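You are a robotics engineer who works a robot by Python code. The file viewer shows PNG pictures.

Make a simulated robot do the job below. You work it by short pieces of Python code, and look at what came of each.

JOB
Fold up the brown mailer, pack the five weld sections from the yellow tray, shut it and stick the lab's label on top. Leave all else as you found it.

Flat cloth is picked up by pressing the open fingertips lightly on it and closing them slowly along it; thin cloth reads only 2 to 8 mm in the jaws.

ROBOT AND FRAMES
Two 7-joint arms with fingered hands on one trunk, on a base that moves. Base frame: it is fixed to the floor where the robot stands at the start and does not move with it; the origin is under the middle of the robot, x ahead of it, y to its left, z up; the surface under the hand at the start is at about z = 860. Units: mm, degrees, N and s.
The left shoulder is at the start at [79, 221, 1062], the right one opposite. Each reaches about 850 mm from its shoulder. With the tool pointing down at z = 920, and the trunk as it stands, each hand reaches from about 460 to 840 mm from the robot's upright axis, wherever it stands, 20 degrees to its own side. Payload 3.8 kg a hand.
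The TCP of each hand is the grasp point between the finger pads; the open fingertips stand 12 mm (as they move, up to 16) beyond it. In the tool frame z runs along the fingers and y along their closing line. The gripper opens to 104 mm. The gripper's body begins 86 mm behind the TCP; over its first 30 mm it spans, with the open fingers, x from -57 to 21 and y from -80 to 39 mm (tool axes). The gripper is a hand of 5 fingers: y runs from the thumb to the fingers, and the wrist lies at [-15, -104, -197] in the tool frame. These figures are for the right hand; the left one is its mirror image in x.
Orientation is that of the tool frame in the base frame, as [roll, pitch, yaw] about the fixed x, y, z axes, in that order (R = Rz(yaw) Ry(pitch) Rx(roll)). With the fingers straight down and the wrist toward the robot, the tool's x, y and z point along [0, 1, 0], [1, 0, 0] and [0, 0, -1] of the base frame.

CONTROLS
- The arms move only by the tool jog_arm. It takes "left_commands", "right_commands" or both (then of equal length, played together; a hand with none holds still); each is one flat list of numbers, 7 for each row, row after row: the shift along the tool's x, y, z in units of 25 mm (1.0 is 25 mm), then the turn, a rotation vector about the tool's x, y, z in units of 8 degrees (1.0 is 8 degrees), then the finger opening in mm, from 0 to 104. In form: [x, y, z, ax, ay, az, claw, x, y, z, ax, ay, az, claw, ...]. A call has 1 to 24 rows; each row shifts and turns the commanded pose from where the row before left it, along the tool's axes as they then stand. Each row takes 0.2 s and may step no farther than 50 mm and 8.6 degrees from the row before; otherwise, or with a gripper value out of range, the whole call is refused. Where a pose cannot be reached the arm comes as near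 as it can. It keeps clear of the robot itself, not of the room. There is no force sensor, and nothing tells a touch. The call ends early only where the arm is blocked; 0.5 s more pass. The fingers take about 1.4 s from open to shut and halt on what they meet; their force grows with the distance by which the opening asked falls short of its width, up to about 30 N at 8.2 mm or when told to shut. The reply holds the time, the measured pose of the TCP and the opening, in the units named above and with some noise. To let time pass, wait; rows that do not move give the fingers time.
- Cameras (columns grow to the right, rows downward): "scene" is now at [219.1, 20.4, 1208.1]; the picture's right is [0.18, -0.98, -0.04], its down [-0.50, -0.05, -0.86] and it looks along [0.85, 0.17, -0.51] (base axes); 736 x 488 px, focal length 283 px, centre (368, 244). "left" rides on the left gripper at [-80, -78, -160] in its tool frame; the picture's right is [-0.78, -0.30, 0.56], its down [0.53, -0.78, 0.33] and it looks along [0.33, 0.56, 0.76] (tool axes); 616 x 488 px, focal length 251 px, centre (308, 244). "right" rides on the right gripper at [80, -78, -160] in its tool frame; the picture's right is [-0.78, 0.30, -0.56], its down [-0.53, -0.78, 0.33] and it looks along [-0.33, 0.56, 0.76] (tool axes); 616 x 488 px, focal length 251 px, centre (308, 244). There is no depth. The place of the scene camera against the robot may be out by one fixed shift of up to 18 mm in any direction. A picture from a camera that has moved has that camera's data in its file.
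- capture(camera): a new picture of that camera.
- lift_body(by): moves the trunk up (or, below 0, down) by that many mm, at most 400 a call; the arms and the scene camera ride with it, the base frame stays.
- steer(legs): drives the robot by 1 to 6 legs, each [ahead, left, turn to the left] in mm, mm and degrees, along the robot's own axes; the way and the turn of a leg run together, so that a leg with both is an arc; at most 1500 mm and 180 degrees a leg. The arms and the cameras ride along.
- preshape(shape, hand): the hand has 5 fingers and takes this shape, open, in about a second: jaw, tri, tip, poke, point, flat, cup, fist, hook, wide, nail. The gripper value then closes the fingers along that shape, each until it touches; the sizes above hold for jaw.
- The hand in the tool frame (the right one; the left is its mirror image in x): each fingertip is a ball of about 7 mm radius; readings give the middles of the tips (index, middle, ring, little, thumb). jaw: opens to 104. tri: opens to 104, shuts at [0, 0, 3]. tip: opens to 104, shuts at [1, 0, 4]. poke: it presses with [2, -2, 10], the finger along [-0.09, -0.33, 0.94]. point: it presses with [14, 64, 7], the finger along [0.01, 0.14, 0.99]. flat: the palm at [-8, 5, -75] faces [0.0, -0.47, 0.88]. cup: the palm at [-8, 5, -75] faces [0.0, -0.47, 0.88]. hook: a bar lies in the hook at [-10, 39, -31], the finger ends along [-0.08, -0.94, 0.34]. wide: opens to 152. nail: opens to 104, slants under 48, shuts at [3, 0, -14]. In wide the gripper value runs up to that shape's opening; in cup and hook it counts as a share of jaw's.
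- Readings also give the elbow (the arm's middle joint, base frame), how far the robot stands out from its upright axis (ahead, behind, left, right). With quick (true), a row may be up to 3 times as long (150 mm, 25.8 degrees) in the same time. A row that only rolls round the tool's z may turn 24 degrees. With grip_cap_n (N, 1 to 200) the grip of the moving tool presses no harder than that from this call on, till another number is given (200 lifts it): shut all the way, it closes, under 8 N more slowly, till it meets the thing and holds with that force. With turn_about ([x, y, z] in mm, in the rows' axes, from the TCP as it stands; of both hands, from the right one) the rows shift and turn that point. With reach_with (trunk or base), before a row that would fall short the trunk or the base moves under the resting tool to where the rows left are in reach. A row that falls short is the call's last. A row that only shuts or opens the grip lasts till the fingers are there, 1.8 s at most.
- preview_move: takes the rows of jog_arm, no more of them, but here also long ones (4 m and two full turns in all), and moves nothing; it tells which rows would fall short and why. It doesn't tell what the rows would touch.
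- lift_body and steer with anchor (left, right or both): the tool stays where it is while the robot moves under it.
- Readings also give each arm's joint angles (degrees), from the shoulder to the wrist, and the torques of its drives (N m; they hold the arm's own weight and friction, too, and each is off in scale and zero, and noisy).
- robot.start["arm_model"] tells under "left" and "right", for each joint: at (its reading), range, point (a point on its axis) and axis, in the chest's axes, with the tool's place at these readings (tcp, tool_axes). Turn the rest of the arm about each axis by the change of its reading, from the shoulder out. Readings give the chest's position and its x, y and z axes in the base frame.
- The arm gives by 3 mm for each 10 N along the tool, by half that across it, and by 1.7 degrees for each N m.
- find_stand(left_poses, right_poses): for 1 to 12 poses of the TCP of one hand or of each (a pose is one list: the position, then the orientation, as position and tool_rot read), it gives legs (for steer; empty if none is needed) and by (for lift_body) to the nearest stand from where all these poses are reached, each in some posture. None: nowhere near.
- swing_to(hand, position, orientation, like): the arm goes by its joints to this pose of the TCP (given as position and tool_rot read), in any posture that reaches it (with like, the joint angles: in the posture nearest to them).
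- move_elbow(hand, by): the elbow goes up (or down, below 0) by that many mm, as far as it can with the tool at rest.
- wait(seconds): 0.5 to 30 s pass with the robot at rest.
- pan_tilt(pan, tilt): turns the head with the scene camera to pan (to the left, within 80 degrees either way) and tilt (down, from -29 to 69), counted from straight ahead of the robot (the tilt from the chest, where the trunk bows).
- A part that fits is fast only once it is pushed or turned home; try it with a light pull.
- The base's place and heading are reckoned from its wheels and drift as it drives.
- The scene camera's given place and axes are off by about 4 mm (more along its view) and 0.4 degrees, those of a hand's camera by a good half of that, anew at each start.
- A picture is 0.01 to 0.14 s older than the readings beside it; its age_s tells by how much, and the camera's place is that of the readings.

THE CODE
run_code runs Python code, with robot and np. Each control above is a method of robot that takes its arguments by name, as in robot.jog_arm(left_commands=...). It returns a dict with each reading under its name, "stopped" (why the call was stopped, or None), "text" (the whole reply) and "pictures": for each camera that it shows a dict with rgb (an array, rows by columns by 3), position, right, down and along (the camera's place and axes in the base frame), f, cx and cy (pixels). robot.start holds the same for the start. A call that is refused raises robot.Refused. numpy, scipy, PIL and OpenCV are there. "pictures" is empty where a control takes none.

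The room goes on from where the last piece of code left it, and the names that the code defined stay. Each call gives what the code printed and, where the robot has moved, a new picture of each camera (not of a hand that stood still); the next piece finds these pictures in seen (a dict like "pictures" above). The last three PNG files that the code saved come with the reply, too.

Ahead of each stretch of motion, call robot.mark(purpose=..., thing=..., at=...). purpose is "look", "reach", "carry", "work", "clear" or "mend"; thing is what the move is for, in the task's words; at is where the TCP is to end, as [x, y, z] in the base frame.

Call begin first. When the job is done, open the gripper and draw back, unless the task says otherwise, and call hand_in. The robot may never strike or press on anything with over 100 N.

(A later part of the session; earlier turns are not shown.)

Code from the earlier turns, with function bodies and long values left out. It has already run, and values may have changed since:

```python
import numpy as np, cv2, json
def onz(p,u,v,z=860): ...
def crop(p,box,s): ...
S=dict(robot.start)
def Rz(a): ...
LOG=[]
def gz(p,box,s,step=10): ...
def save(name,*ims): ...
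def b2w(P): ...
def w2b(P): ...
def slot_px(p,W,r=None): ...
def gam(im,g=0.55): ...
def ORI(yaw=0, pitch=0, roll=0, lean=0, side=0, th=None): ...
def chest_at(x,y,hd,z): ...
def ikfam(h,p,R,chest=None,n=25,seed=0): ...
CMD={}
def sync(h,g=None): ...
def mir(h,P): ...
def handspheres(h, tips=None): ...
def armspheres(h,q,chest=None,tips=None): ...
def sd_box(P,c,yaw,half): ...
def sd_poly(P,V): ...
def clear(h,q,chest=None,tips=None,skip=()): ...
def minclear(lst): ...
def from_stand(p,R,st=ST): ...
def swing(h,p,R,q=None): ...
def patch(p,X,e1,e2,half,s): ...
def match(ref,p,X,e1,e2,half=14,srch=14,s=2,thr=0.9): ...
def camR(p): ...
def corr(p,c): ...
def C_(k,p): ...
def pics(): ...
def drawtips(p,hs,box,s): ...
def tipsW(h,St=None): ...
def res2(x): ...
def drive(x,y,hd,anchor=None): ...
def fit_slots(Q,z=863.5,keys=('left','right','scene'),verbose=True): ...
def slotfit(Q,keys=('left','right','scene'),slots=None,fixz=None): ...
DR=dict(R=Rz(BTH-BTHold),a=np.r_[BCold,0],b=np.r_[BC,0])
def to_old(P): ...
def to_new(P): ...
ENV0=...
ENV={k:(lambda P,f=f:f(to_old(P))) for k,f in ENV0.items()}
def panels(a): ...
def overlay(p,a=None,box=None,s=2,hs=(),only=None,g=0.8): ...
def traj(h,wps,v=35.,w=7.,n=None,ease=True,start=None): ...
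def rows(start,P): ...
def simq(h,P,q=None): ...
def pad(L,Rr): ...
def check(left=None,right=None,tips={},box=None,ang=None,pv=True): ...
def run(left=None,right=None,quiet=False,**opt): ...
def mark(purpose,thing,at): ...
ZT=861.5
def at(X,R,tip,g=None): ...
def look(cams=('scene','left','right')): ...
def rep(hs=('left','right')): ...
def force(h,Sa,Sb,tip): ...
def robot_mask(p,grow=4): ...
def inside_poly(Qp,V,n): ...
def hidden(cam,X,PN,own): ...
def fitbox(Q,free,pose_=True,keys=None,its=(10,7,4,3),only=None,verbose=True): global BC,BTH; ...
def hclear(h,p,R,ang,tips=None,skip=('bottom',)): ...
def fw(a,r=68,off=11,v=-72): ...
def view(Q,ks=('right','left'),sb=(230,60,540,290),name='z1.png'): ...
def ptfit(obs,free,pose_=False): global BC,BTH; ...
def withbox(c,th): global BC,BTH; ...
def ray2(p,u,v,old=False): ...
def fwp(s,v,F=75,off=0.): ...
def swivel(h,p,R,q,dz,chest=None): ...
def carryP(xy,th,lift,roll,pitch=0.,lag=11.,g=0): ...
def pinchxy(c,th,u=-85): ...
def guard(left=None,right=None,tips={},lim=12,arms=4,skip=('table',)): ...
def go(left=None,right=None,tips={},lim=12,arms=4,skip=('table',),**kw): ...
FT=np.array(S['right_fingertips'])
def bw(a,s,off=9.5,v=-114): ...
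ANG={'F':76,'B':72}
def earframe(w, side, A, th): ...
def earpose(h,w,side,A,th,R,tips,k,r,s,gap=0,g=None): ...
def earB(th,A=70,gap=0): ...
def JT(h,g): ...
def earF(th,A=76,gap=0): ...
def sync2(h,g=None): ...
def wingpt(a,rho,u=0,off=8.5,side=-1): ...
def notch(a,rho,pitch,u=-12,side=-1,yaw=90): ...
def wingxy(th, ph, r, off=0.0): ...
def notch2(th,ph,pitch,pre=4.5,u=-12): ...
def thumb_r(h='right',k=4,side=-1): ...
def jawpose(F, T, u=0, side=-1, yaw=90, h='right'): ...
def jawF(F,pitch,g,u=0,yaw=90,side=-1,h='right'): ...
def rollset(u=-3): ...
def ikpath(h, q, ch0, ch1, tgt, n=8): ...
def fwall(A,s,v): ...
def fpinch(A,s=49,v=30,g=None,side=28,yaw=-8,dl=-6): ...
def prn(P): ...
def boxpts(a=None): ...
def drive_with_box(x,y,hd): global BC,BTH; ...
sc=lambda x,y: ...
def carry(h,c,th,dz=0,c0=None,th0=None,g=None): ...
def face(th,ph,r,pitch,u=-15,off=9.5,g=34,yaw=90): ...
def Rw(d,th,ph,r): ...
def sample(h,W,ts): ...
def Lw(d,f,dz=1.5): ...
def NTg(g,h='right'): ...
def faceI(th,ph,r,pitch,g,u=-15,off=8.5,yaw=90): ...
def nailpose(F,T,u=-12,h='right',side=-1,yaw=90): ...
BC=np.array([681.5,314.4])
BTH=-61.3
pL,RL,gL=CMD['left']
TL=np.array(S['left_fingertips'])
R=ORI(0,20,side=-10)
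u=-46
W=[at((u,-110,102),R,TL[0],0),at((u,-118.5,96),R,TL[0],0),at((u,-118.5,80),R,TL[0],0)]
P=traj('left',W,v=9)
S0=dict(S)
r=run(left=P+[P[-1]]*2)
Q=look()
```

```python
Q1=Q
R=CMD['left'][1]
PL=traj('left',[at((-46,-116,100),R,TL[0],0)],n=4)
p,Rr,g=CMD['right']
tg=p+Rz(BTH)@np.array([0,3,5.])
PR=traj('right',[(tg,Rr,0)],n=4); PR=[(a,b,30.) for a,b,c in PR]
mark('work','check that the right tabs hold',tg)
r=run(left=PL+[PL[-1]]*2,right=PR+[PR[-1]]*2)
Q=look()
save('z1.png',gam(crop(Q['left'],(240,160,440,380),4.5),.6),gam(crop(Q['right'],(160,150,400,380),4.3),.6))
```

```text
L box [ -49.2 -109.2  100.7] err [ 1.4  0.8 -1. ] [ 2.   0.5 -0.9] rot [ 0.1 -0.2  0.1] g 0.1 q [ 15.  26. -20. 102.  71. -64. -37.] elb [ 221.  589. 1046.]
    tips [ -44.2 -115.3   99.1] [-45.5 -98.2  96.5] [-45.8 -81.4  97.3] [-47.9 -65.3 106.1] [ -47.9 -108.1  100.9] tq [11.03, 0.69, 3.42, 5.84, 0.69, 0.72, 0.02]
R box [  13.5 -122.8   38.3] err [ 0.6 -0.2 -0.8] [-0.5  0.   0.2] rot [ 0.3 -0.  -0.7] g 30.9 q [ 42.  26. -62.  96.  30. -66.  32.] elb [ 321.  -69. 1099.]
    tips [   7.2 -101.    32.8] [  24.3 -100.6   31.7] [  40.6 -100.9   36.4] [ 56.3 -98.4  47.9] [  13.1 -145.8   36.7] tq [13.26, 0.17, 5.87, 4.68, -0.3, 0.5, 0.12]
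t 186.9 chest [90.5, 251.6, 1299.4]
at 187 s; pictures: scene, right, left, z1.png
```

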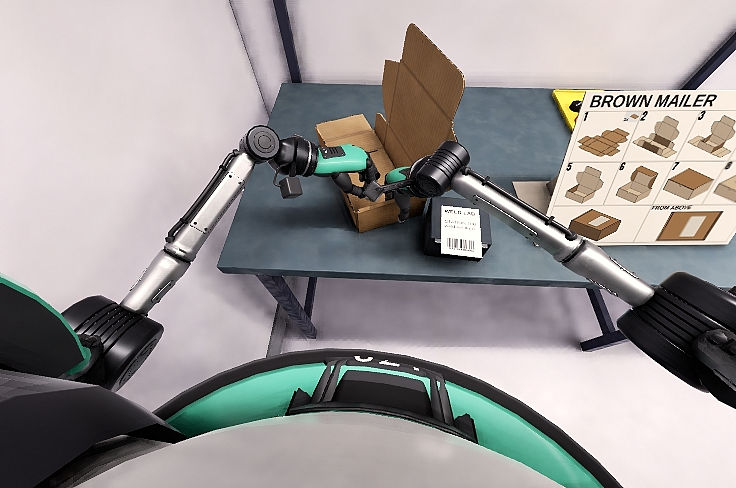

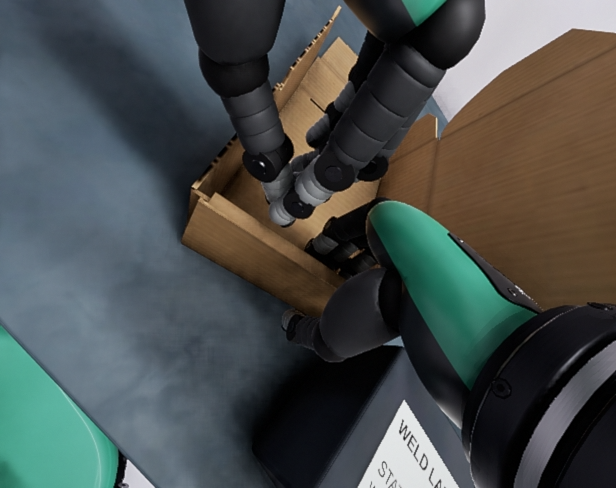

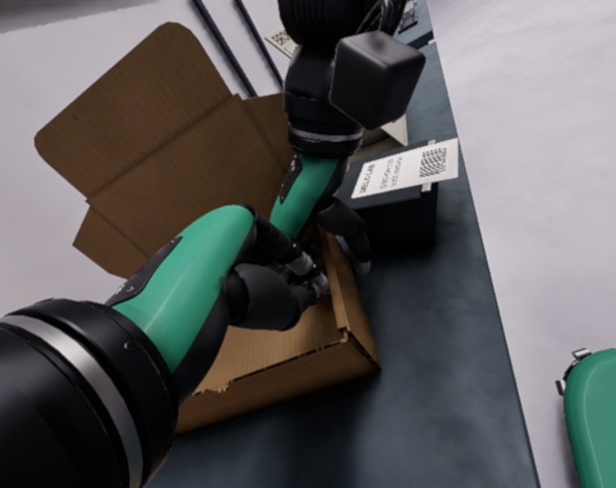

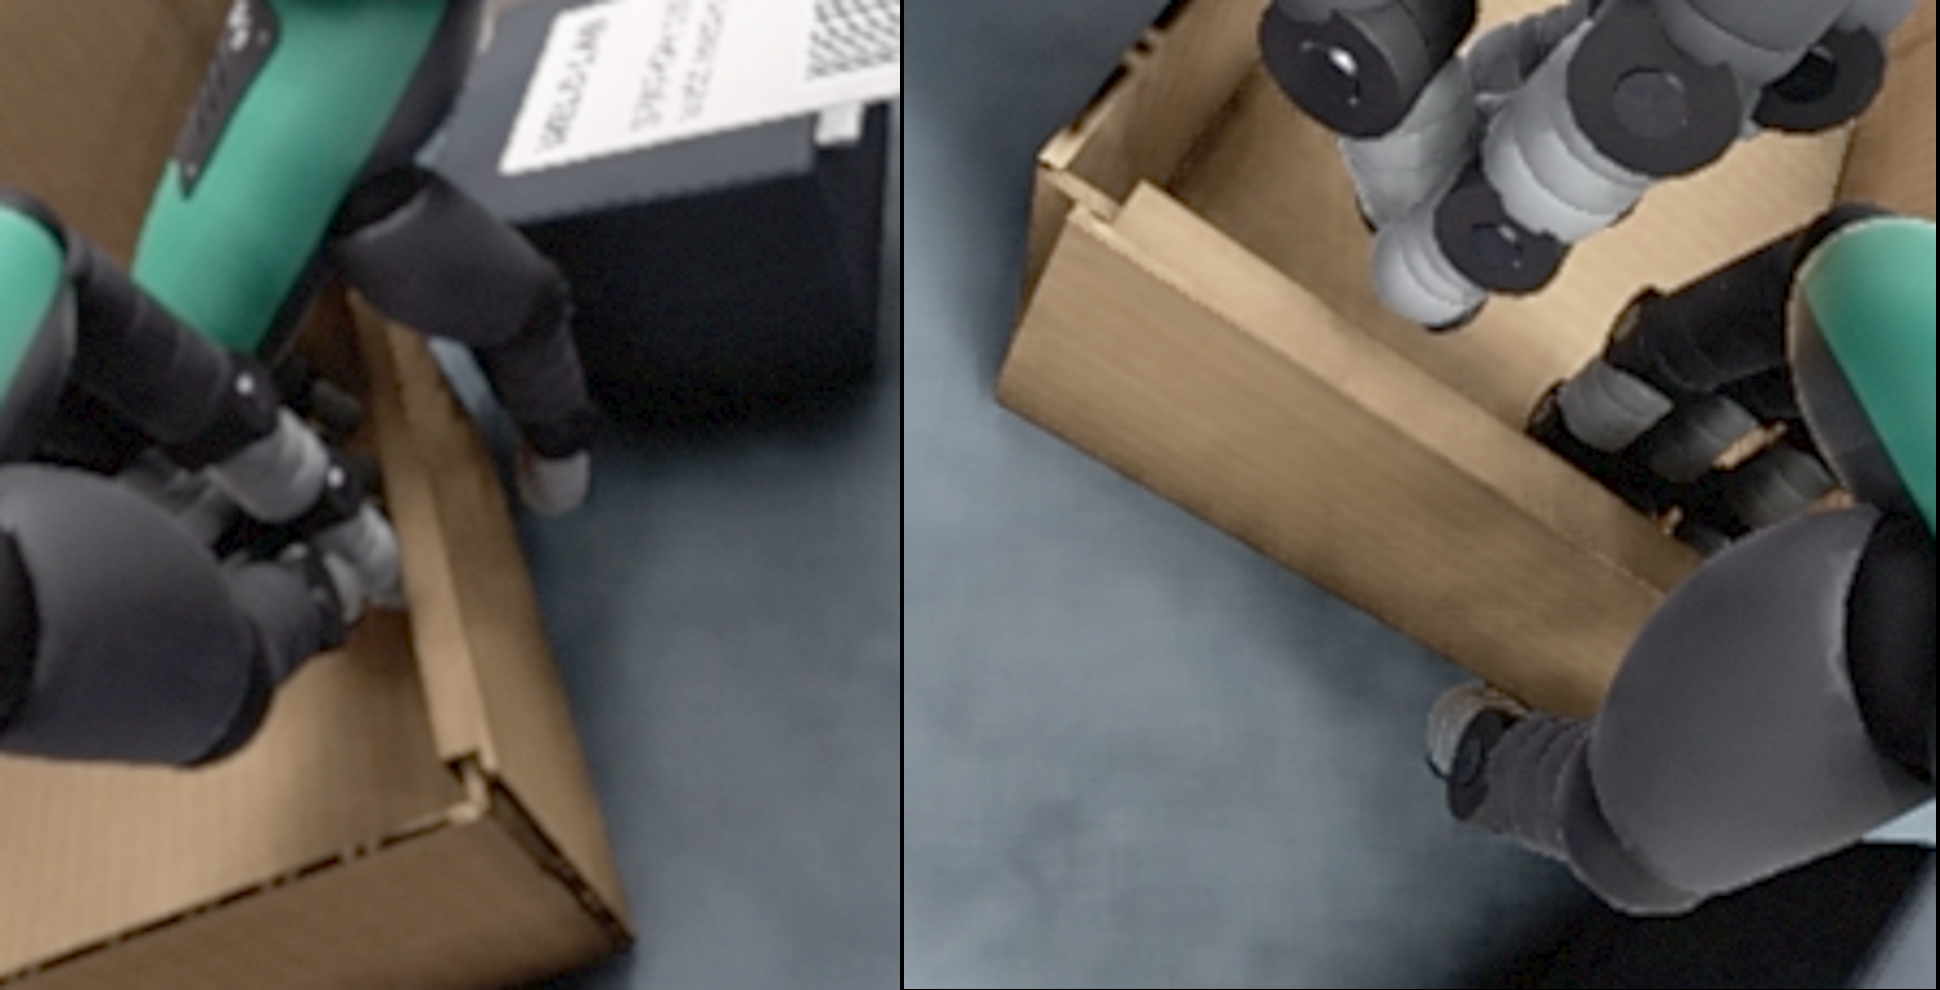

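```python
ANG.update(Sr=89,Ir=180)
fitbox(Q,['F','B','Sr'])
print(len(LOG), type(LOG[-1]))
for e in LOG:
    try:
        s=e if isinstance(e,dict) else e[-1]
        if s['t']>95:
            print(s['t'],s['robot x, y, heading'],round(s['chest position'][2]),'R',np.round(s['right_position']),np.round(s['right_tool_rot']),s['right_shape'],s['right_grip_width'],'L',np.round(s['left_position']),np.round(s['left_tool_rot']),s['left_grip_width'])
    except Exception as ex: print(ex); break
save('z1.png',gz(Q['scene'],(200,70,600,310),4,20))
```

```text
fit [689.4 320.4] -61.48 {'F': 84.7, 'B': 84.5, 'L': -0.9, 'eBr': 88, 'eFr': 88, 'K': -0.0, 'Sr': 85.9, 'Ir': 180} n {'scene': 123, 'left': 15, 'right': 48} med 0.52 {'F': 11, 'B': 0, 'Sr': 30}
77 <class 'dict'>
100.9 [232.1, 208.9, 14.1] 1300 R [712. 316. 863.] [165.  -0. 133.] flat 0.2 L [707. 444. 877.] [168.  -0.  45.] 10.1
103.7 [232.1, 208.9, 14.1] 1300 R [767. 250. 866.] [161.  -0. 129.] flat 0.2 L [707. 444. 877.] [168.   0.  45.] 9.6
107.3 [232.1, 208.9, 14.1] 1300 R [613. 342. 896.] [-178.   -0.  112.] flat 0.2 L [707. 444. 878.] [168.  -0.  45.] 9.6
108.8 [232.1, 208.9, 14.1] 1300 R [634. 358. 886.] [-180.   -0.  108.] flat 95.8 L [707. 444. 878.] [168.  -0.  45.] 9.3
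110.9 [232.1, 208.9, 14.1] 1300 R [633. 358. 886.] [-180.   -0.  108.] flat 95.8 L [707. 444. 878.] [168.  -0.  45.] 9.3
113.6 [232.1, 208.9, 14.1] 1299 R [470. 405. 864.] [180.   8. 124.] flat 95.8 L [780. 504. 874.] [179.   0.  44.] 40.5
116.7 [232.1, 208.9, 14.1] 1301 R [615. 357. 896.] [-168.   17.  145.] flat 95.8 L [779. 504. 876.] [180.   0.  44.] 39.5
117.8 [232.1, 208.9, 14.1] 1301 R [614. 350. 897.] [-168.   17.  144.] flat 95.8 L [779. 504. 875.] [179.   0.  44.] 40.8
120.3 [232.1, 208.9, 14.1] 1301 R [614. 350. 897.] [-168.   17.  144.] flat 95.8 L [779. 504. 876.] [180.   0.  44.] 39.0
121.9 [232.1, 208.9, 14.1] 1297 R [543. 297. 927.] [174.  -0. 129.] flat 95.8 L [779. 504. 875.] [179.   0.  44.] 40.9
122.8 [232.1, 208.9, 14.1] 1297 R [543. 297. 927.] [174.   0. 129.] nail 92.6 L [779. 504. 875.] [179.   0.  44.] 40.9
125.4 [232.1, 208.9, 14.1] 1297 R [559. 301. 872.] [172.  -0. 129.] nail 33.1 L [779. 504. 875.] [179.   0.  44.] 40.6
127.3 [232.0, 208.9, 14.1] 1299 R [568. 315. 856.] [172.  -0. 129.] nail 34.7 L [779. 504. 876.] [179.  -0.  44.] 38.6
129.1 [232.1, 208.9, 14.1] 1300 R [578. 321. 903.] [159.  -0. 129.] nail 34.9 L [780. 506. 874.] [179.  -0.  44.] 39.2
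132.0 [232.1, 208.9, 14.1] 1301 R [ 683.  406. 1000.] [154.  -0. 129.] nail 32.9 L [781. 506. 876.] [179.  -0.  44.] 39.8
134.7 [232.0, 208.8, 14.1] 1299 R [570. 316. 856.] [173.  -0. 130.] nail 35.1 L [780. 506. 875.] [180.  -0.  44.] 39.8
137.4 [232.1, 208.9, 14.1] 1300 R [605. 343. 936.] [138.  -0. 130.] nail 32.5 L [781. 506. 875.] [180.  -0.  44.] 40.5
140.6 [232.1, 208.9, 14.1] 1298 R [706. 426. 996.] [145.  -0. 129.] nail 33.7 L [781. 506. 875.] [180.  -0.  44.] 40.2
143.6 [232.1, 208.9, 14.1] 1298 R [ 570.  308. 1012.] [166.  -0. 128.] nail 33.6 L [781. 506. 875.] [179.  -0.  44.] 40.9
145.9 [232.1, 208.9, 14.1] 1299 R [ 571.  311. 1012.] [166.  -0. 128.] nail 33.6 L [742. 568. 907.] [169. -29.  38.] 39.7
148.4 [232.1, 208.9, 14.1] 1299 R [ 571.  311. 1011.] [166.  -0. 128.] nail 33.6 L [742. 568. 907.] [168. -29.  38.] 0.1
149.9 [112.6, 256.0, 0.2] 1299 R [ 468.  268. 1010.] [166.  -0. 114.] nail 33.6 L [697. 477. 909.] [168. -29.  24.] 0.1
152.6 [112.5, 256.2, 0.2] 1299 R [ 467.  271. 1010.] [166.  -0. 114.] nail 33.6 L [694. 430. 911.] [169. -30. -10.] 0.1
155.8 [112.5, 256.0, 0.2] 1298 R [ 576.  322. 1001.] [145.   0. 107.] nail 34.1 L [696. 429. 910.] [169. -29. -10.] 0.1
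158.8 [112.5, 256.0, 0.2] 1300 R [574. 293. 996.] [145.   0. 107.] nail 34.2 L [666. 392. 909.] [-173.  -20.  -18.] 0.1
161.9 [112.5, 256.0, 0.2] 1301 R [606. 286. 939.] [-179.    0.  119.] nail 25.1 L [666. 391. 909.] [-173.  -20.  -18.] 0.1
163.8 [112.5, 256.0, 0.2] 1300 R [583. 271. 943.] [-172.   -0.  120.] nail 52.1 L [666. 391. 909.] [-173.  -20.  -18.] 0.1
165.9 [112.6, 256.1, 0.2] 1299 R [578. 268. 907.] [-180.   -0.  120.] nail 30.4 L [666. 391. 909.] [-173.  -20.  -18.] 0.1
167.1 [112.6, 256.1, 0.2] 1299 R [576. 266. 910.] [-180.   -0.  120.] nail 25.1 L [666. 391. 909.] [-173.  -20.  -18.] 0.1
168.6 [112.6, 256.0, 0.2] 1299 R [594. 255. 921.] [178.   0. 119.] nail 48.2 L [666. 391. 909.] [-173.  -20.  -18.] 0.1
172.1 [112.5, 256.0, 0.2] 1300 R [594. 255. 920.] [178.   0. 120.] nail 48.2 L [595. 319. 960.] [160.   9.  29.] 0.1
173.4 [112.5, 256.0, 0.2] 1300 R [594. 255. 920.] [178.   0. 120.] nail 47.4 L [596. 316. 931.] [160.   8.  30.] 0.1
174.6 [112.5, 256.0, 0.2] 1300 R [592. 249. 967.] [178.   0. 119.] nail 49.4 L [596. 317. 931.] [160.   8.  30.] 0.1
175.5 [112.5, 256.0, 0.2] 1300 R [592. 249. 967.] [178.   0. 119.] jaw 97.3 L [596. 317. 931.] [160.   8.  30.] 0.1
178.8 [112.5, 256.1, 0.2] 1300 R [587. 251. 903.] [-176.    0.  118.] jaw 33.5 L [594. 321. 966.] [160.   8.  30.] 0.1
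183.3 [112.4, 256.1, 0.2] 1300 R [583. 252. 900.] [-176.    0.  118.] jaw 13.2 L [592. 321. 966.] [160.   8.  30.] 0.1
185.3 [112.5, 256.1, 0.2] 1299 R [585. 250. 900.] [-176.    0.  118.] jaw 12.1 L [566. 308. 950.] [159.  10.  28.] 0.1
186.9 [112.5, 256.0, 0.2] 1299 R [586. 249. 899.] [-176.    0.  118.] jaw 30.9 L [568. 311. 962.] [160.  10.  28.] 0.1
at 187 s; pictures: z1.png
```

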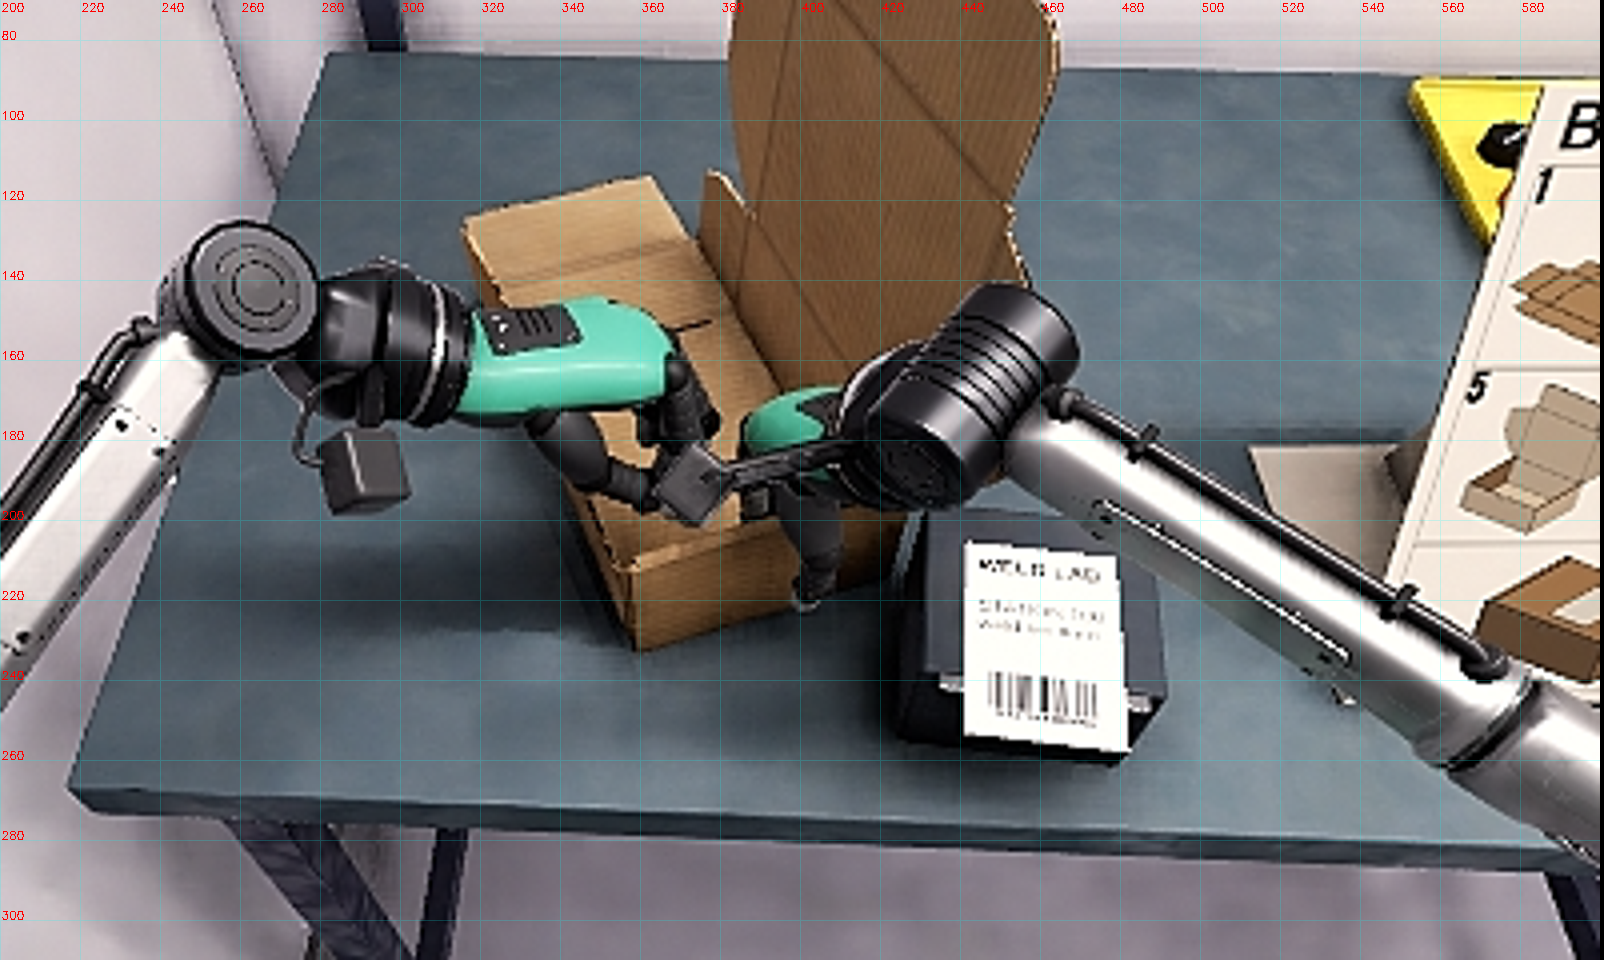

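```python
p=Q['scene']
for uv in [(217,267),(380,273.5),(540,279.5),(282,83.5),(465,87)]: print(uv,onz(p,*uv,ZT))
for uv in [(553,90.5),(585,90),(572,130)]: print('tray',uv,onz(p,*uv,ZT+20))
print('puck',onz(p,576,105,ZT+25))
for uv in [(441,205.5),(479,209),(483,258),(441,253)]: print('label',onz(p,*uv,936))
print(ENV, ENV0, DR)
```

```text
(217, 267) [417.8 620.8 861.5]
(380, 273.5) [450.9 272.5 861.5]
(540, 279.5) [483.2 -58.7 861.5]
(282, 83.5) [1104.8  685.1  861.5]
(465, 87) [1165.1   73.   861.5]
tray (553, 90.5) [1146.8 -194.8  881.5]
tray (585, 90) [1162.8 -295.2  881.5]
tray (572, 130) [ 956.5 -211.7  881.5]
puck [1069.8 -244.4  886.5]
label [589.7 162.3 936. ]
label [591.1  83.9 936. ]
label [474.9  83.1 936. ]
label [474.8 161.2 936. ]
{'table': <function <lambda> at 0x7f03f7f06980>, 'printer': <function <lambda> at 0x7f03f7f06a20>, 'label': <function <lambda> at 0x7f03f7f06ac0>, 'card': <function <lambda> at 0x7f03f7f06b60>, 'wall': <function <lambda> at 0x7f03f7f06c00>} {'table': <function <lambda> at 0x7f03f7f06660>, 'printer': <function <lambda> at 0x7f03f7a34f40>, 'label': <function <lambda> at 0x7f03f7f067a0>, 'card': <function <lambda> at 0x7f03f7f06840>, 'wall': <function <lambda> at 0x7f03f7f068e0>} {'R': array([[ 1., -0.,  0.],
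       [ 0.,  1.,  0.],
       [ 0.,  0.,  1.]]), 'a': array([740.7, 368.1,   0. ]), 'b': array([747.8, 377.9,   0. ])}
at 187 s; pictures: none, as the robot has not moved
```

```python
def mirp(P):
    p,R,g=P; X=w2b(p)*[1,-1,1]; Rb=Rz(-BTH)@R
    return (b2w(X),Rz(BTH)@np.diag([1,-1,1.])@Rb@np.diag([-1,1,1.]),g)
def thumbL(th,ph,r,pitch,g,u=-25,off=8.5,yaw=90):
    c=wingxy(th,ph,r,off); return mirp(at((u,-122.5+c[0],c[1]),ORI(yaw,pitch),JT('right',g)[4],g))
BC0,BTH0=BC.copy(),BTH
print(FT)
def trial(base,bc,bth,z=1298):
    global BC,BTH
    BC=np.array(bc,float);BTH=bth
    ch=chest_at(*base,z); ch0=(np.array(S['chest position']),np.array(S['chest axes']).T)
    A0=dict(F=85,B=85,eBr=88,eFr=88,Sr=88,Ir=180)
    L=[('eB0',mirp(earB(0,85)[0]),FT,{}),('eB130',mirp(earB(130,85)[0]),FT,{'eBl':130}),('eF0',mirp(earF(0,85)[0]),FT,{'eBl':70}),('eF130',mirp(earF(130,85)[0]),FT,{'eBl':70,'eFl':130})]
    for nm,a in(('scoop',(0,0,57,48,40)),('mid',(45,40,52,40,40)),('up',(88,45,46,30,30)),('fold',(90,95,41,5,8))):
        L.append((nm,thumbL(*a),JT('right',a[4]),dict(eBl=88,eFl=88,Sl=a[0],Il=a[1])))
    L.append(('pinch',mirp(jawpose((13,35),(-9,38),u=-20)),JT('right',10),dict(eBl=88,eFl=88,Sl=90,Il=180)))
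    q=np.array(S['left_joint angles']); c=ch0
    Rp=at((0,-50,10),ORI(-10,0),(0,0,4),40); qr,er,pr=ikpath('right',np.array(S['right_joint angles']),ch0,ch,Rp)
    print(base,bc,bth,'R',qr.round(),round(er),pr[3].round(),hclear('right',Rp[0],Rp[1],A0,JT('right',40)))
    SR=armspheres('right',qr,ch,JT('right',40))
    for nm,P,tp,a in L:
        q,e,pts=ikpath('left',q,c,ch,P); c=ch; tp=mir('left',tp)
        C,rr,nn=armspheres('left',q,ch,tp); D=np.linalg.norm(C[:,None]-SR[0][None],axis=2)-rr[:,None]-SR[1][None]
        o={}
        for n_,V in panels({**A0,**a}).items():
            if n_ in('L','K','Dl','B'):
                d=sd_poly(w2b(C),V)-rr; j=d.argmin()
                if d[j]<30:o[n_]=(round(d[j]),nn[j])
        cl=clear('left',q,ch,tp)
        print('  ',nm,P[0].round(),q.round(),round(e),'elb',pts[3].round(),'wall',cl['wall'],'prn',cl['printer'][0],'tab',cl['table'],'arms',round(D.min()),o)
    BC,BTH=BC0.copy(),BTH0
trial((60,280,0),(682,280),68)
trial((0,280,0),(682,280),68)
trial((112,256,0),(682,280),72)
```

```text
[[ 10.1  91.9 -19.6]
 [-10.1 105.9 -19.1]
 [-33.2  97.4 -24. ]
 [-55.2  75.6 -36. ]
 [ 39.2  56.3 -47.9]]
(60, 280, 0) (682, 280) 68 R [ 68.  -9. -63.   3.  94. -48. -66.] 57 [ 339.  130. 1196.] {'eFr': (24, 'palm'), 'eBr': (15, 'f3'), 'Sr': (17, 'f3'), 'spr': (11, 'f3'), 'Ir': (11, 'f3')}
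   eB0 [470. 475. 896.] [  8.  36. -16. 108.  48. -76.   4.] 0 elb [ 128.  665. 1061.] wall (-22, 'upper') prn 221 tab (23, 'f1') arms 164 {}
   eB130 [505. 335. 874.] [ 11.  13. -36. 105.  -7. -76.  40.] 0 elb [ 145.  550. 1017.] wall (94, 'upper') prn 91 tab (26, 'f1') arms 72 {'B': (18, 'f3')}
   eF0 [375. 263. 866.] [  1.  15. -54. 117. -21. -80.  38.] 0 elb [  91.  553. 1009.] wall (87, 'upper') prn 47 tab (18, 'f0') arms 112 {}
   eF130 [495. 341. 895.] [ 23.  18. -45. 104.   9. -84.   5.] 0 elb [ 197.  573. 1041.] wall (76, 'upper') prn 63 tab (23, 'f0') arms 66 {}
   scoop [443. 350. 877.] [-30.   7. -14. 109. -40.  10.  38.] 0 elb [ -53.  529. 1034.] wall (100, 'upper') prn 144 tab (9, 'thumb') arms 156 {}
   mid [511. 322. 995.] [ -2.  30. -34. 124. -18. -34.  41.] 0 elb [  82.  631. 1034.] wall (9, 'upper') prn 129 tab (108, 'thumb') arms 48 {}
   up [ 599.  287. 1001.] [ 23.  22. -41. 107.   0. -47.  33.] 0 elb [ 197.  593. 1048.] wall (56, 'upper') prn 95 tab (119, 'thumb') arms 30 {}
   fold [613. 281. 955.] [ 38.  14. -45.  88.  20. -66.  24.] 0 elb [ 263.  553. 1080.] wall (101, 'upper') prn 63 tab (83, 'thumb') arms 7 {}
   pinch [564. 306. 902.] [ 35.  16. -46.  88.  24. -74.  22.] 0 elb [ 250.  562. 1072.] wall (91, 'upper') prn 75 tab (29, 'f0') arms 32 {}
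(0, 280, 0) (682, 280) 68 R [ 63.   1. -70.  23.  93. -48. -54.] 136 [ 275.   83. 1167.] {'eFr': (24, 'palm'), 'eBr': (15, 'f3'), 'Sr': (17, 'f3'), 'spr': (11, 'f3'), 'Ir': (11, 'f3')}
   eB0 [470. 475. 896.] [ 20.  31. -20.  94.  48. -76.  -0.] 0 elb [ 121.  644. 1065.] wall (-1, 'upper') prn 221 tab (23, 'f1') arms 118 {}
   eB130 [505. 335. 874.] [ 21.  11. -37.  92.  -2. -72.  38.] 0 elb [ 133.  539. 1032.] wall (105, 'upper') prn 91 tab (26, 'f1') arms 6 {'B': (18, 'f3')}
   eF0 [375. 263. 866.] [ 10.  13. -52. 109. -13. -78.  36.] 0 elb [  77.  545. 1014.] wall (95, 'upper') prn 47 tab (18, 'f0') arms 84 {}
   eF130 [495. 341. 895.] [ 32.  16. -46.  91.  14. -80.   3.] 0 elb [ 179.  559. 1062.] wall (88, 'upper') prn 63 tab (23, 'f0') arms 1 {}
   scoop [443. 350. 877.] [-18.  11. -17. 102. -28.   5.  32.] 0 elb [ -54.  547. 1015.] wall (82, 'upper') prn 144 tab (9, 'thumb') arms 114 {}
   mid [511. 322. 995.] [  7.  25. -33. 114.  -9. -32.  35.] 0 elb [  67.  612. 1031.] wall (27, 'upper') prn 129 tab (108, 'thumb') arms 48 {}
   up [ 599.  287. 1001.] [ 31.  18. -41.  93.   6. -42.  28.] 0 elb [ 174.  571. 1062.] wall (76, 'upper') prn 95 tab (119, 'thumb') arms 30 {}
   fold [613. 281. 955.] [ 47.   9. -45.  70.  24. -60.  18.] 0 elb [ 236.  526. 1109.] wall (125, 'upper') prn 63 tab (83, 'thumb') arms -3 {}
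   pinch [564. 306. 902.] [ 44.  11. -46.  70.  28. -68.  16.] 0 elb [ 226.  534. 1098.] wall (117, 'upper') prn 75 tab (29, 'f0') arms -19 {}
(112, 256, 0) (682, 280) 72 R [ 66.  -7. -54.  13.  81. -49. -61.] 2 [ 391.   92. 1189.] {'eFr': (24, 'palm'), 'eBr': (15, 'f3'), 'Sr': (17, 'f3'), 'spr': (11, 'f3'), 'Ir': (11, 'f3')}
   eB0 [456. 459. 896.] [ -9.  39.  -8. 122.  45. -74.  10.] 0 elb [ 114.  659. 1068.] wall (-17, 'upper') prn 210 tab (23, 'f1') arms 204 {}
   eB130 [501. 322. 874.] [ -0.  14. -35. 115. -14. -78.  42.] 0 elb [ 143.  531. 1009.] wall (113, 'upper') prn 83 tab (26, 'f1') arms 106 {'B': (18, 'f3')}
   eF0 [377. 242. 866.] [ -8.  14. -56. 122. -31. -82.  41.] 0 elb [  94.  526. 1010.] wall (115, 'upper') prn 34 tab (18, 'f0') arms 134 {}
   eF130 [491. 328. 895.] [ 12.  19. -42. 116.   1. -89.   7.] 0 elb [ 199.  554. 1024.] wall (95, 'upper') prn 52 tab (23, 'f0') arms 104 {}
   scoop [439. 333. 877.] [-44. -13.  -4. 114. -65.  25.  48.] 0 elb [ -58.  411. 1077.] wall (166, 'upper') prn 130 tab (15, 'thumb') arms 196 {}
   mid [509. 310. 995.] [-11.  34. -36. 133. -34. -38.  54.] 0 elb [  93.  628. 1048.] wall (13, 'upper') prn 120 tab (108, 'thumb') arms 82 {}
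   up [ 599.  281. 1001.] [ 15.  27. -42. 119.  -8. -52.  41.] 0 elb [ 210.  592. 1041.] wall (58, 'upper') prn 92 tab (119, 'thumb') arms 7 {}
   fold [613. 276. 955.] [ 30.  19. -44. 103.  14. -72.  30.] 0 elb [ 278.  555. 1059.] wall (100, 'upper') prn 59 tab (83, 'thumb') arms 1 {}
   pinch [562. 298. 902.] [ 26.  21. -44. 102.  19. -79.  29.] 0 elb [ 263.  564. 1053.] wall (90, 'upper') prn 69 tab (29, 'f0') arms 50 {}
at 187 s; pictures: none, as the robot has not moved
```

```python
def trial(base,bc,bth,z=1298,ry=-30,rv=-50,rpit=10,ru=0,vb=False):
    global BC,BTH
    BC=np.array(bc,float);BTH=bth
    ch=chest_at(*base,z); ch0=(np.array(S['chest position']),np.array(S['chest axes']).T)
    A0=dict(F=85,B=85,eBr=88,eFr=88,Sr=88,Ir=180)
    L=[('eB0',mirp(earB(0,85)[0]),FT,{}),('eB130',mirp(earB(130,85)[0]),FT,{'eBl':130}),('eF0',mirp(earF(0,85)[0]),FT,{'eBl':70}),('eF130',mirp(earF(130,85)[0]),FT,{'eBl':70,'eFl':130})]
    for nm,a in(('scoop',(0,0,52,35,65,-25,22)),('mid',(45,40,52,35,40)),('up',(88,45,46,30,30)),('fold',(90,95,41,5,8))):
        L.append((nm,thumbL(*a),JT('right',a[4]),dict(eBl=88,eFl=88,Sl=a[0],Il=a[1])))
    L.append(('pinch',mirp(jawpose((13,35),(-9,38),u=-20)),JT('right',10),dict(eBl=88,eFl=88,Sl=90,Il=180)))
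    q=np.array(S['left_joint angles']); c=ch0
    Rp=at((ru,rv,10),ORI(ry,rpit),(0,0,4),40); qr,er,pr=ikpath('right',np.array(S['right_joint angles']),ch0,ch,Rp)
    SR=armspheres('right',qr,ch,JT('right',40)); out=[]
    for nm,P,tp,a in L:
        q,e,pts=ikpath('left',q,c,ch,P); c=ch; tp=mir('left',tp)
        C,rr,nn=armspheres('left',q,ch,tp); D=np.linalg.norm(C[:,None]-SR[0][None],axis=2)-rr[:,None]-SR[1][None]
        cl=clear('left',q,ch,tp); out.append((cl['wall'][0],cl['printer'][0],round(D.min()),round(e),round(q[3]),round(q[0])))
        if vb: j,k=np.unravel_index(D.argmin(),D.shape); print('  ',nm,P[0].round(),q.round(),round(e),'elb',pts[3].round(),'wrist',pts[5].round(),cl,'arms',round(D.min()),nn[j],SR[2][k])
    o=np.array(out)
    print(base,bc,bth,z,(ry,rv,rpit),'Rq4',round(qr[3]),'e',round(er),'| wall',o[:,0].min(),'prn',o[:,1].min(),'arms',o[:,2].min(),'err',o[:,3].max(),'q4',o[:,4].max(),'q1',o[:,5].min(),hclear('right',Rp[0],Rp[1],A0,JT('right',40)))
    BC,BTH=BC0.copy(),BTH0
for base in((112,256,0),(112,200,0),(150,200,0)):
    for bth in(70,80):
        for ry,rv in((-45,-50),(-20,-55),(0,-55)):
            trial(base,(678,280),bth,1298,ry,rv,10)
```

```text
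(112, 256, 0) (678, 280) 70 1298 (-45, -50, 10) Rq4 62 e 0 | wall -21 prn 42 arms -27 err 0 q4 135 q1 -33 {'F': (25, 'palm'), 'eFr': (15, 'f3'), 'eBr': (20, 'f2'), 'Sr': (17, 'f3'), 'spr': (15, 'f3'), 'Ir': (10, 'f3')}
(112, 256, 0) (678, 280) 70 1298 (-20, -55, 10) Rq4 47 e 0 | wall -21 prn 42 arms 9 err 0 q4 135 q1 -33 {'eFr': (17, 'f3'), 'eBr': (10, 'f3'), 'Sr': (12, 'f3'), 'spr': (8, 'f3'), 'Ir': (5, 'f3')}
(112, 256, 0) (678, 280) 70 1298 (0, -55, 10) Rq4 7 e 9 | wall -21 prn 42 arms 45 err 0 q4 135 q1 -33 {'eFr': (21, 'palm'), 'eBr': (15, 'f3'), 'Sr': (15, 'palm'), 'spr': (9, 'palm'), 'Ir': (9, 'palm')}
(112, 256, 0) (678, 280) 80 1298 (-45, -50, 10) Rq4 57 e 0 | wall 4 prn 9 arms -27 err 0 q4 132 q1 -24 {'F': (25, 'palm'), 'eFr': (15, 'f3'), 'eBr': (20, 'f2'), 'Sr': (17, 'f3'), 'spr': (15, 'f3'), 'Ir': (10, 'f3')}
(112, 256, 0) (678, 280) 80 1298 (-20, -55, 10) Rq4 31 e 0 | wall 4 prn 9 arms 9 err 0 q4 132 q1 -24 {'eFr': (17, 'f3'), 'eBr': (10, 'f3'), 'Sr': (12, 'f3'), 'spr': (8, 'f3'), 'Ir': (5, 'f3')}
(112, 256, 0) (678, 280) 80 1298 (0, -55, 10) Rq4 3 e 40 | wall 4 prn 9 arms 24 err 0 q4 132 q1 -24 {'eFr': (21, 'palm'), 'eBr': (15, 'f3'), 'Sr': (15, 'palm'), 'spr': (9, 'palm'), 'Ir': (9, 'palm')}
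(112, 200, 0) (678, 280) 70 1298 (-45, -50, 10) Rq4 53 e 0 | wall 13 prn 42 arms -27 err 0 q4 137 q1 -37 {'F': (25, 'palm'), 'eFr': (15, 'f3'), 'eBr': (20, 'f2'), 'Sr': (17, 'f3'), 'spr': (15, 'f3'), 'Ir': (10, 'f3')}
(112, 200, 0) (678, 280) 70 1298 (-20, -55, 10) Rq4 38 e 0 | wall 13 prn 42 arms 9 err 0 q4 137 q1 -37 {'eFr': (17, 'f3'), 'eBr': (10, 'f3'), 'Sr': (12, 'f3'), 'spr': (8, 'f3'), 'Ir': (5, 'f3')}
(112, 200, 0) (678, 280) 70 1298 (0, -55, 10) Rq4 3 e 27 | wall 13 prn 42 arms 38 err 0 q4 137 q1 -37 {'eFr': (21, 'palm'), 'eBr': (15, 'f3'), 'Sr': (15, 'palm'), 'spr': (9, 'palm'), 'Ir': (9, 'palm')}
(112, 200, 0) (678, 280) 80 1298 (-45, -50, 10) Rq4 48 e 0 | wall 33 prn 9 arms -27 err 0 q4 136 q1 -37 {'F': (25, 'palm'), 'eFr': (15, 'f3'), 'eBr': (20, 'f2'), 'Sr': (17, 'f3'), 'spr': (15, 'f3'), 'Ir': (10, 'f3')}
(112, 200, 0) (678, 280) 80 1298 (-20, -55, 10) Rq4 14 e 3 | wall 33 prn 9 arms 10 err 0 q4 136 q1 -37 {'eFr': (17, 'f3'), 'eBr': (10, 'f3'), 'Sr': (12, 'f3'), 'spr': (8, 'f3'), 'Ir': (5, 'f3')}
(112, 200, 0) (678, 280) 80 1298 (0, -55, 10) Rq4 3 e 57 | wall 33 prn 9 arms 11 err 0 q4 136 q1 -37 {'eFr': (21, 'palm'), 'eBr': (15, 'f3'), 'Sr': (15, 'palm'), 'spr': (9, 'palm'), 'Ir': (9, 'palm')}
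(150, 200, 0) (678, 280) 70 1298 (-45, -50, 10) Rq4 67 e 0 | wall 9 prn 42 arms -27 err 0 q4 142 q1 -45 {'F': (25, 'palm'), 'eFr': (15, 'f3'), 'eBr': (20, 'f2'), 'Sr': (17, 'f3'), 'spr': (15, 'f3'), 'Ir': (10, 'f3')}
(150, 200, 0) (678, 280) 70 1298 (-20, -55, 10) Rq4 57 e 0 | wall 9 prn 42 arms 9 err 0 q4 142 q1 -45 {'eFr': (17, 'f3'), 'eBr': (10, 'f3'), 'Sr': (12, 'f3'), 'spr': (8, 'f3'), 'Ir': (5, 'f3')}
(150, 200, 0) (678, 280) 70 1298 (0, -55, 10) Rq4 38 e 0 | wall 9 prn 42 arms 46 err 0 q4 142 q1 -45 {'eFr': (21, 'palm'), 'eBr': (15, 'f3'), 'Sr': (15, 'palm'), 'spr': (9, 'palm'), 'Ir': (9, 'palm')}
(150, 200, 0) (678, 280) 80 1298 (-45, -50, 10) Rq4 63 e 0 | wall 32 prn 9 arms -27 err 0 q4 141 q1 -47 {'F': (25, 'palm'), 'eFr': (15, 'f3'), 'eBr': (20, 'f2'), 'Sr': (17, 'f3'), 'spr': (15, 'f3'), 'Ir': (10, 'f3')}
(150, 200, 0) (678, 280) 80 1298 (-20, -55, 10) Rq4 47 e 0 | wall 32 prn 9 arms 9 err 0 q4 141 q1 -47 {'eFr': (17, 'f3'), 'eBr': (10, 'f3'), 'Sr': (12, 'f3'), 'spr': (8, 'f3'), 'Ir': (5, 'f3')}
(150, 200, 0) (678, 280) 80 1298 (0, -55, 10) Rq4 7 e 11 | wall 32 prn 9 arms 45 err 0 q4 141 q1 -47 {'eFr': (21, 'palm'), 'eBr': (15, 'f3'), 'Sr': (15, 'palm'), 'spr': (9, 'palm'), 'Ir': (9, 'palm')}
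at 187 s; pictures: none, as the robot has not moved
```

```python
BC,BTH=BC0.copy(),BTH0
sync2('left',0.); sync2('right',30.)
pr,Rr,_=CMD['right']
WR=[(pr+[0,0,62],Rr,36),(pr+np.array([-50,-70,105]),ORI(90,0,th=BTH-10),40),(np.array([440,20,1010.]),ORI(0,0,th=15),40)]
def fw(z,v,g,du=0): 
    return at((-79.5-(z-1.5)*np.tan(np.radians(5))+du,v,z),ORI(0,5),(0,0,3),g)
WL=[(b2w((-62,-60,120)),ORI(0,14,side=-5),20),fw(112,55,44,4),fw(92,72,44),fw(52,72,40)]
PR=traj('right',WR,v=30); PL=traj('left',WL,v=26)
tp={'left':JT('right',42),'right':JT('right',36)}
print(JT('left',42), S['left_fingertips'])
check(left=PL,right=PR,tips={'left':JT('left',42),'right':JT('right',36)},box='both')
```

```text
[[ -6.   28.    4. ]
 [ 11.   28.    4. ]
 [ 27.5  29.    0. ]
 [ 42.5  28.9 -14.8]
 [ -0.  -29.    2.6]] [[-5.7, 3.7, 4.2], [11.6, 2.7, 3.4], [28.0, 3.7, -0.1], [42.4, 5.7, -11.6], [1.1, 1.3, 0.1]]
left 13 rows; ikerr 0.0 margin [ 83.  44. 122.  43.  93.  41. 111.] q end [ 45.  21. -25.  56.  68. -69. -61.] elbow [ 339.  567. 1116.]
    {'table': (44, 'thumb', 10), 'printer': (93, 'f0', 0), 'label': (109, 'f0', 0), 'card': (332, 'f0', 0), 'wall': (56, 'upper', 1)}
right 13 rows; ikerr 10.5 margin [ 69.  49.  85.   1. 117.  35. 118.] q end [  3.  97. -25. 143.  47. -45.  54.] elbow [ 157. -261. 1321.]
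    {'table': (44, 'f0', 0), 'printer': (15, 'f3', 0), 'label': (47, 'thumb', 0), 'card': (143, 'f3', 11), 'wall': (417, 'cam', 0)}
    arms apart (5, 'f0', 'palm', 0)
    box left {'F': (10, 'thumb', 0), 'eFr': (18, 'thumb', 0), 'spr': (17, 'thumb', 0), 'Ir': (17, 'thumb', 0)}
    box right {'eBr': (15, 'f1', 0), 'Sr': (16, 'thumb', 0), 'spr': (14, 'f1', 1), 'Ir': (12, 'f1', 0), 'Dr': (-8, 'f3', 5)}
    preview: right hand would fall short: row 12, 13 (row 12: joint 4 at its end (1 is at the shoulder); short by 19.0 mm and 0.0 degrees; the last pose is in reach with the trunk moved by 50.0 mm; with reach_with the robot looks for a place from which the rows are in reach) | left fingertips at the last pose, as now bent (base frame): [[709.0, 422.0, 914.0], [723.0, 432.0, 914.0], [739.0, 439.0, 918.0], [752.0,
at 189 s; pictures: scene
```

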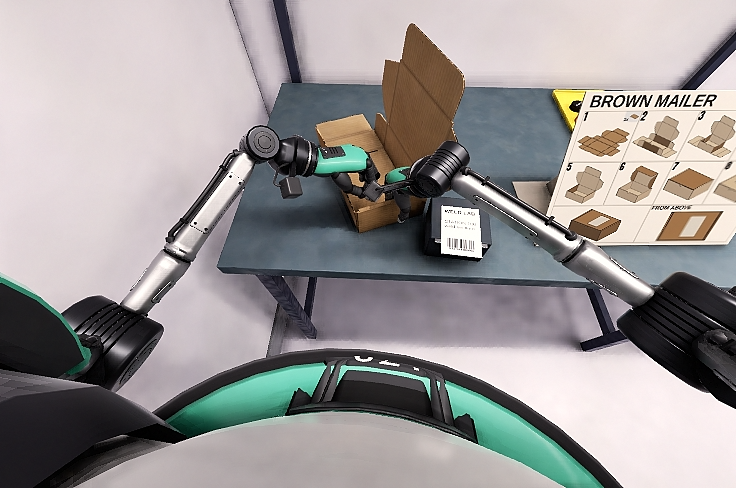

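```python
Q=look(); fitbox(Q,['F','B','Sr']); BC0,BTH0=BC.copy(),BTH
Rb=Rz(BTH)
WR=[(pr+Rb@np.array([-14,0,58]),Rr,36),(pr+Rb@np.array([-22,-70,88]),ORI(93,-4),40),(np.array([478,45,985.]),ORI(0,-6,th=42),40)]
WL=[(b2w((-62,-55,122)),ORI(0,14,side=-5),20),fw(112,55,44,4),fw(92,72,44),fw(52,72,40)]
PR=traj('right',WR,v=24); PL=traj('left',WL,v=26)
PR=[CMD['right']]*1+PR
check(left=PL,right=PR,tips={'left':JT('right',30),'right':JT('right',36)},box='both')
# the turn
G=fw(52,72,0)
path=[((700,345),-42),((700,352),-5),((690,328),38),((676,292),74)]
WT=[carry('left',c,th,2,g=0) for c,th in path]
def carryP(P,c,th,dz=0): 
    M=Rz(th-BTH); return (M@(P[0]-np.r_[BC,0])+np.r_[c,dz],M@P[1],P[2])
WT=[carryP(G,c,th,2) for c,th in path]
PT=traj('left',WT,v=30,w=6,start=G)
q=simq('left',PL)[-1][0]; sq=simq('left',PT,q); qr=simq('right',PR)[-1][0]; SR=armspheres('right',qr,tips=JT('right',40))
for i in range(0,len(PT),3):
    s=sq[i]; C,rr,nn=armspheres('left',s[0],tips=JT('right',3)); D=np.linalg.norm(C[:,None]-SR[0][None],axis=2)-rr[:,None]-SR[1][None]
    print(i,PT[i][0].round(),s[0].round(),round(s[1]),s[3][3].round(),{k:v for k,v in clear('left',s[0],tips=JT('right',3)).items() if k in('printer','wall','card')},round(D.min()))
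print(len(PT),sq[-1][0].round(),sq[-1][1])
```

```text
fit [689.6 320.7] -61.34 {'F': 84.9, 'B': 84.5, 'L': -0.9, 'eBr': 88, 'eFr': 88, 'K': -0.0, 'Sr': 86.0, 'Ir': 180} n {'scene': 127, 'left': 17, 'right': 38} med 0.57 {'F': 9, 'B': 0, 'Sr': 30}
left 16 rows; ikerr 0.0 margin [ 83.  44. 122.  43.  93.  41. 112.] q end [ 45.  21. -25.  56.  68. -69. -60.] elbow [ 339.  567. 1116.]
    {'table': (44, 'thumb', 10), 'printer': (93, 'f2', 0), 'label': (108, 'f2', 0), 'card': (334, 'f2', 0), 'wall': (57, 'upper', 1)}
right 16 rows; ikerr 0.0 margin [ 96.  48.  85.  13.  98.  35. 136.] q end [ 30.  77. -46. 130.  66. -54.   8.] elbow [ 191. -249. 1232.]
    {'table': (26, 'f0', 0), 'printer': (15, 'f3', 0), 'label': (36, 'f0', 13), 'card': (122, 'f3', 15), 'wall': (404, 'cam', 3)}
    arms apart (10, 'f1', 'palm', 0)
    box left {'F': (14, 'f1', 9)}
    box right {'eBr': (14, 'f1', 0), 'Sr': (14, 'thumb', 2), 'spr': (14, 'thumb', 0), 'Ir': (10, 'f1', 0)}
    preview: every row is in reach | left fingertips at the last pose, as now bent (base frame): [[709.0, 422.0, 914.0], [723.0, 432.0, 915.0], [739.0, 439.0, 918.0], [752.0, 445.0, 930.0], [714.0, 429.0, 917.0]] | right fingertips at the last pose, as now bent (base frame): [[491.0, 65.0, 980.0], [502.0, 52.0, 979.0], [513.0, 41.0, 983.0], [526.0, 32.0, 995.0], [462.0, 30.0, 985.0]]
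0 [709. 435. 917.] [ 42.  23. -25.  60.  67. -68. -56.] 0 [ 330.  575. 1110.] {'printer': (201, 'f3'), 'card': (440, 'f3'), 'wall': (84, 'upper')} 326
3 [684. 455. 918.] [ 30.  29. -22.  80.  56. -61. -31.] 0 [ 279.  606. 1084.] {'printer': (210, 'f3'), 'card': (454, 'f3'), 'wall': (49, 'upper')} 326
6 [652. 447. 918.] [ 19.  30. -21.  96.  36. -60.  -2.] 0 [ 236.  611. 1063.] {'printer': (195, 'f3'), 'card': (445, 'f3'), 'wall': (41, 'upper')} 302
9 [623. 431. 918.] [ 12.  25. -21. 106.  13. -67.  22.] 0 [ 208.  587. 1040.] {'printer': (178, 'f3'), 'card': (406, 'cam'), 'wall': (63, 'upper')} 250
12 [599. 401. 918.] [  9.  16. -25. 110.  -9. -78.  40.] 0 [ 197.  539. 1021.] {'printer': (152, 'f3'), 'card': (350, 'cam'), 'wall': (110, 'upper')} 192
15 [582. 354. 918.] [ 11.   4. -31. 105. -28. -89.  56.] 0 [ 202.  477. 1014.] {'printer': (113, 'f3'), 'card': (283, 'cam'), 'wall': (171, 'upper')} 131
18 [579. 308. 918.] [ 16.  -9. -34.  92. -41. -99.  72.] 0 [ 225.  413. 1028.] {'printer': (77, 'f3'), 'card': (220, 'cam'), 'wall': (171, 'upper')} 97
21 [581. 258. 918.] [  24.  -22.  -32.   72.  -48. -107.   90.] 0 [ 256.  350. 1064.] {'printer': (30, 'thumb'), 'card': (163, 'cam'), 'wall': (171, 'upper')} 40
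24 [  36.  -22.  -39.   58.  -33. -114.  107.] 0.6129237326937156
at 193 s; pictures: scene
```

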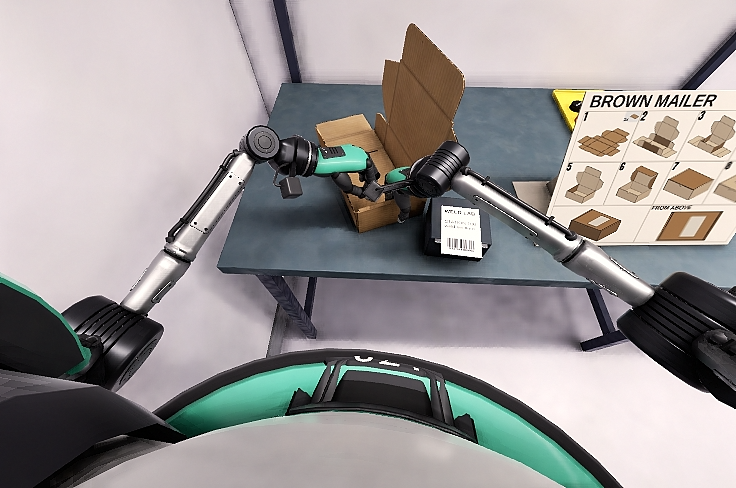

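```python
mark('reach','front wall of the mailer',WL[-1][0])
PLc=PL+[(PL[-1][0],PL[-1][1],0.)]
r=go(left=PL,right=PR,tips={'left':JT('right',30),'right':JT('right',36)},lim=10)
Q=look(); fitbox(Q,['F','B','Sr']); view(Q)
```

```text
L box [-84.4  72.2  55. ] err [-0.2  0.4 -0.1] [-0.3 -0.1  0.2] rot [ 0.   0.2 -0.1] g 41.1 q [ 45.  21. -25.  56.  68. -69. -60.] elb [ 339.  568. 1117.]
    tips [-57.   66.2  53.9] [-57.1  83.4  53.1] [-56.7 100.2  57.6] [-55.4 113.1  68.8] [-112.3   72.6   50.1] tq [16.38, 1.02, 3.31, 5.73, 0.64, 0.52, 0.06]
R box [ 139.9 -317.9  123.9] err [-0.4  0.2  0.2] [-0.6 -0.1  0.6] rot [-0.1  0.3  0. ] g 40.0 q [ 31.  77. -47. 130.  66. -54.   8.] elb [ 192. -250. 1232.]
    tips [ 128.4 -293.2  117. ] [ 145.3 -289.7  117.6] [ 160.3 -285.6  120.5] [ 174.9 -278.8  133.1] [ 146.4 -344.4  123.8] tq [8.49, 7.21, 6.52, 1.81, -0.03, 0.47, 0.11]
t 197.2 chest [90.5, 251.6, 1299.0]
fit [689.4 320.6] -61.7 {'F': 85.3, 'B': 85.0, 'L': -0.9, 'eBr': 88, 'eFr': 88, 'K': -0.0, 'Sr': 87.0, 'Ir': 180} n {'scene': 140, 'left': 42, 'right': 125} med 0.72 {'F': 25, 'B': 0, 'Sr': 37}
at 197 s; pictures: scene, right, left, z1.png, z2.png
```

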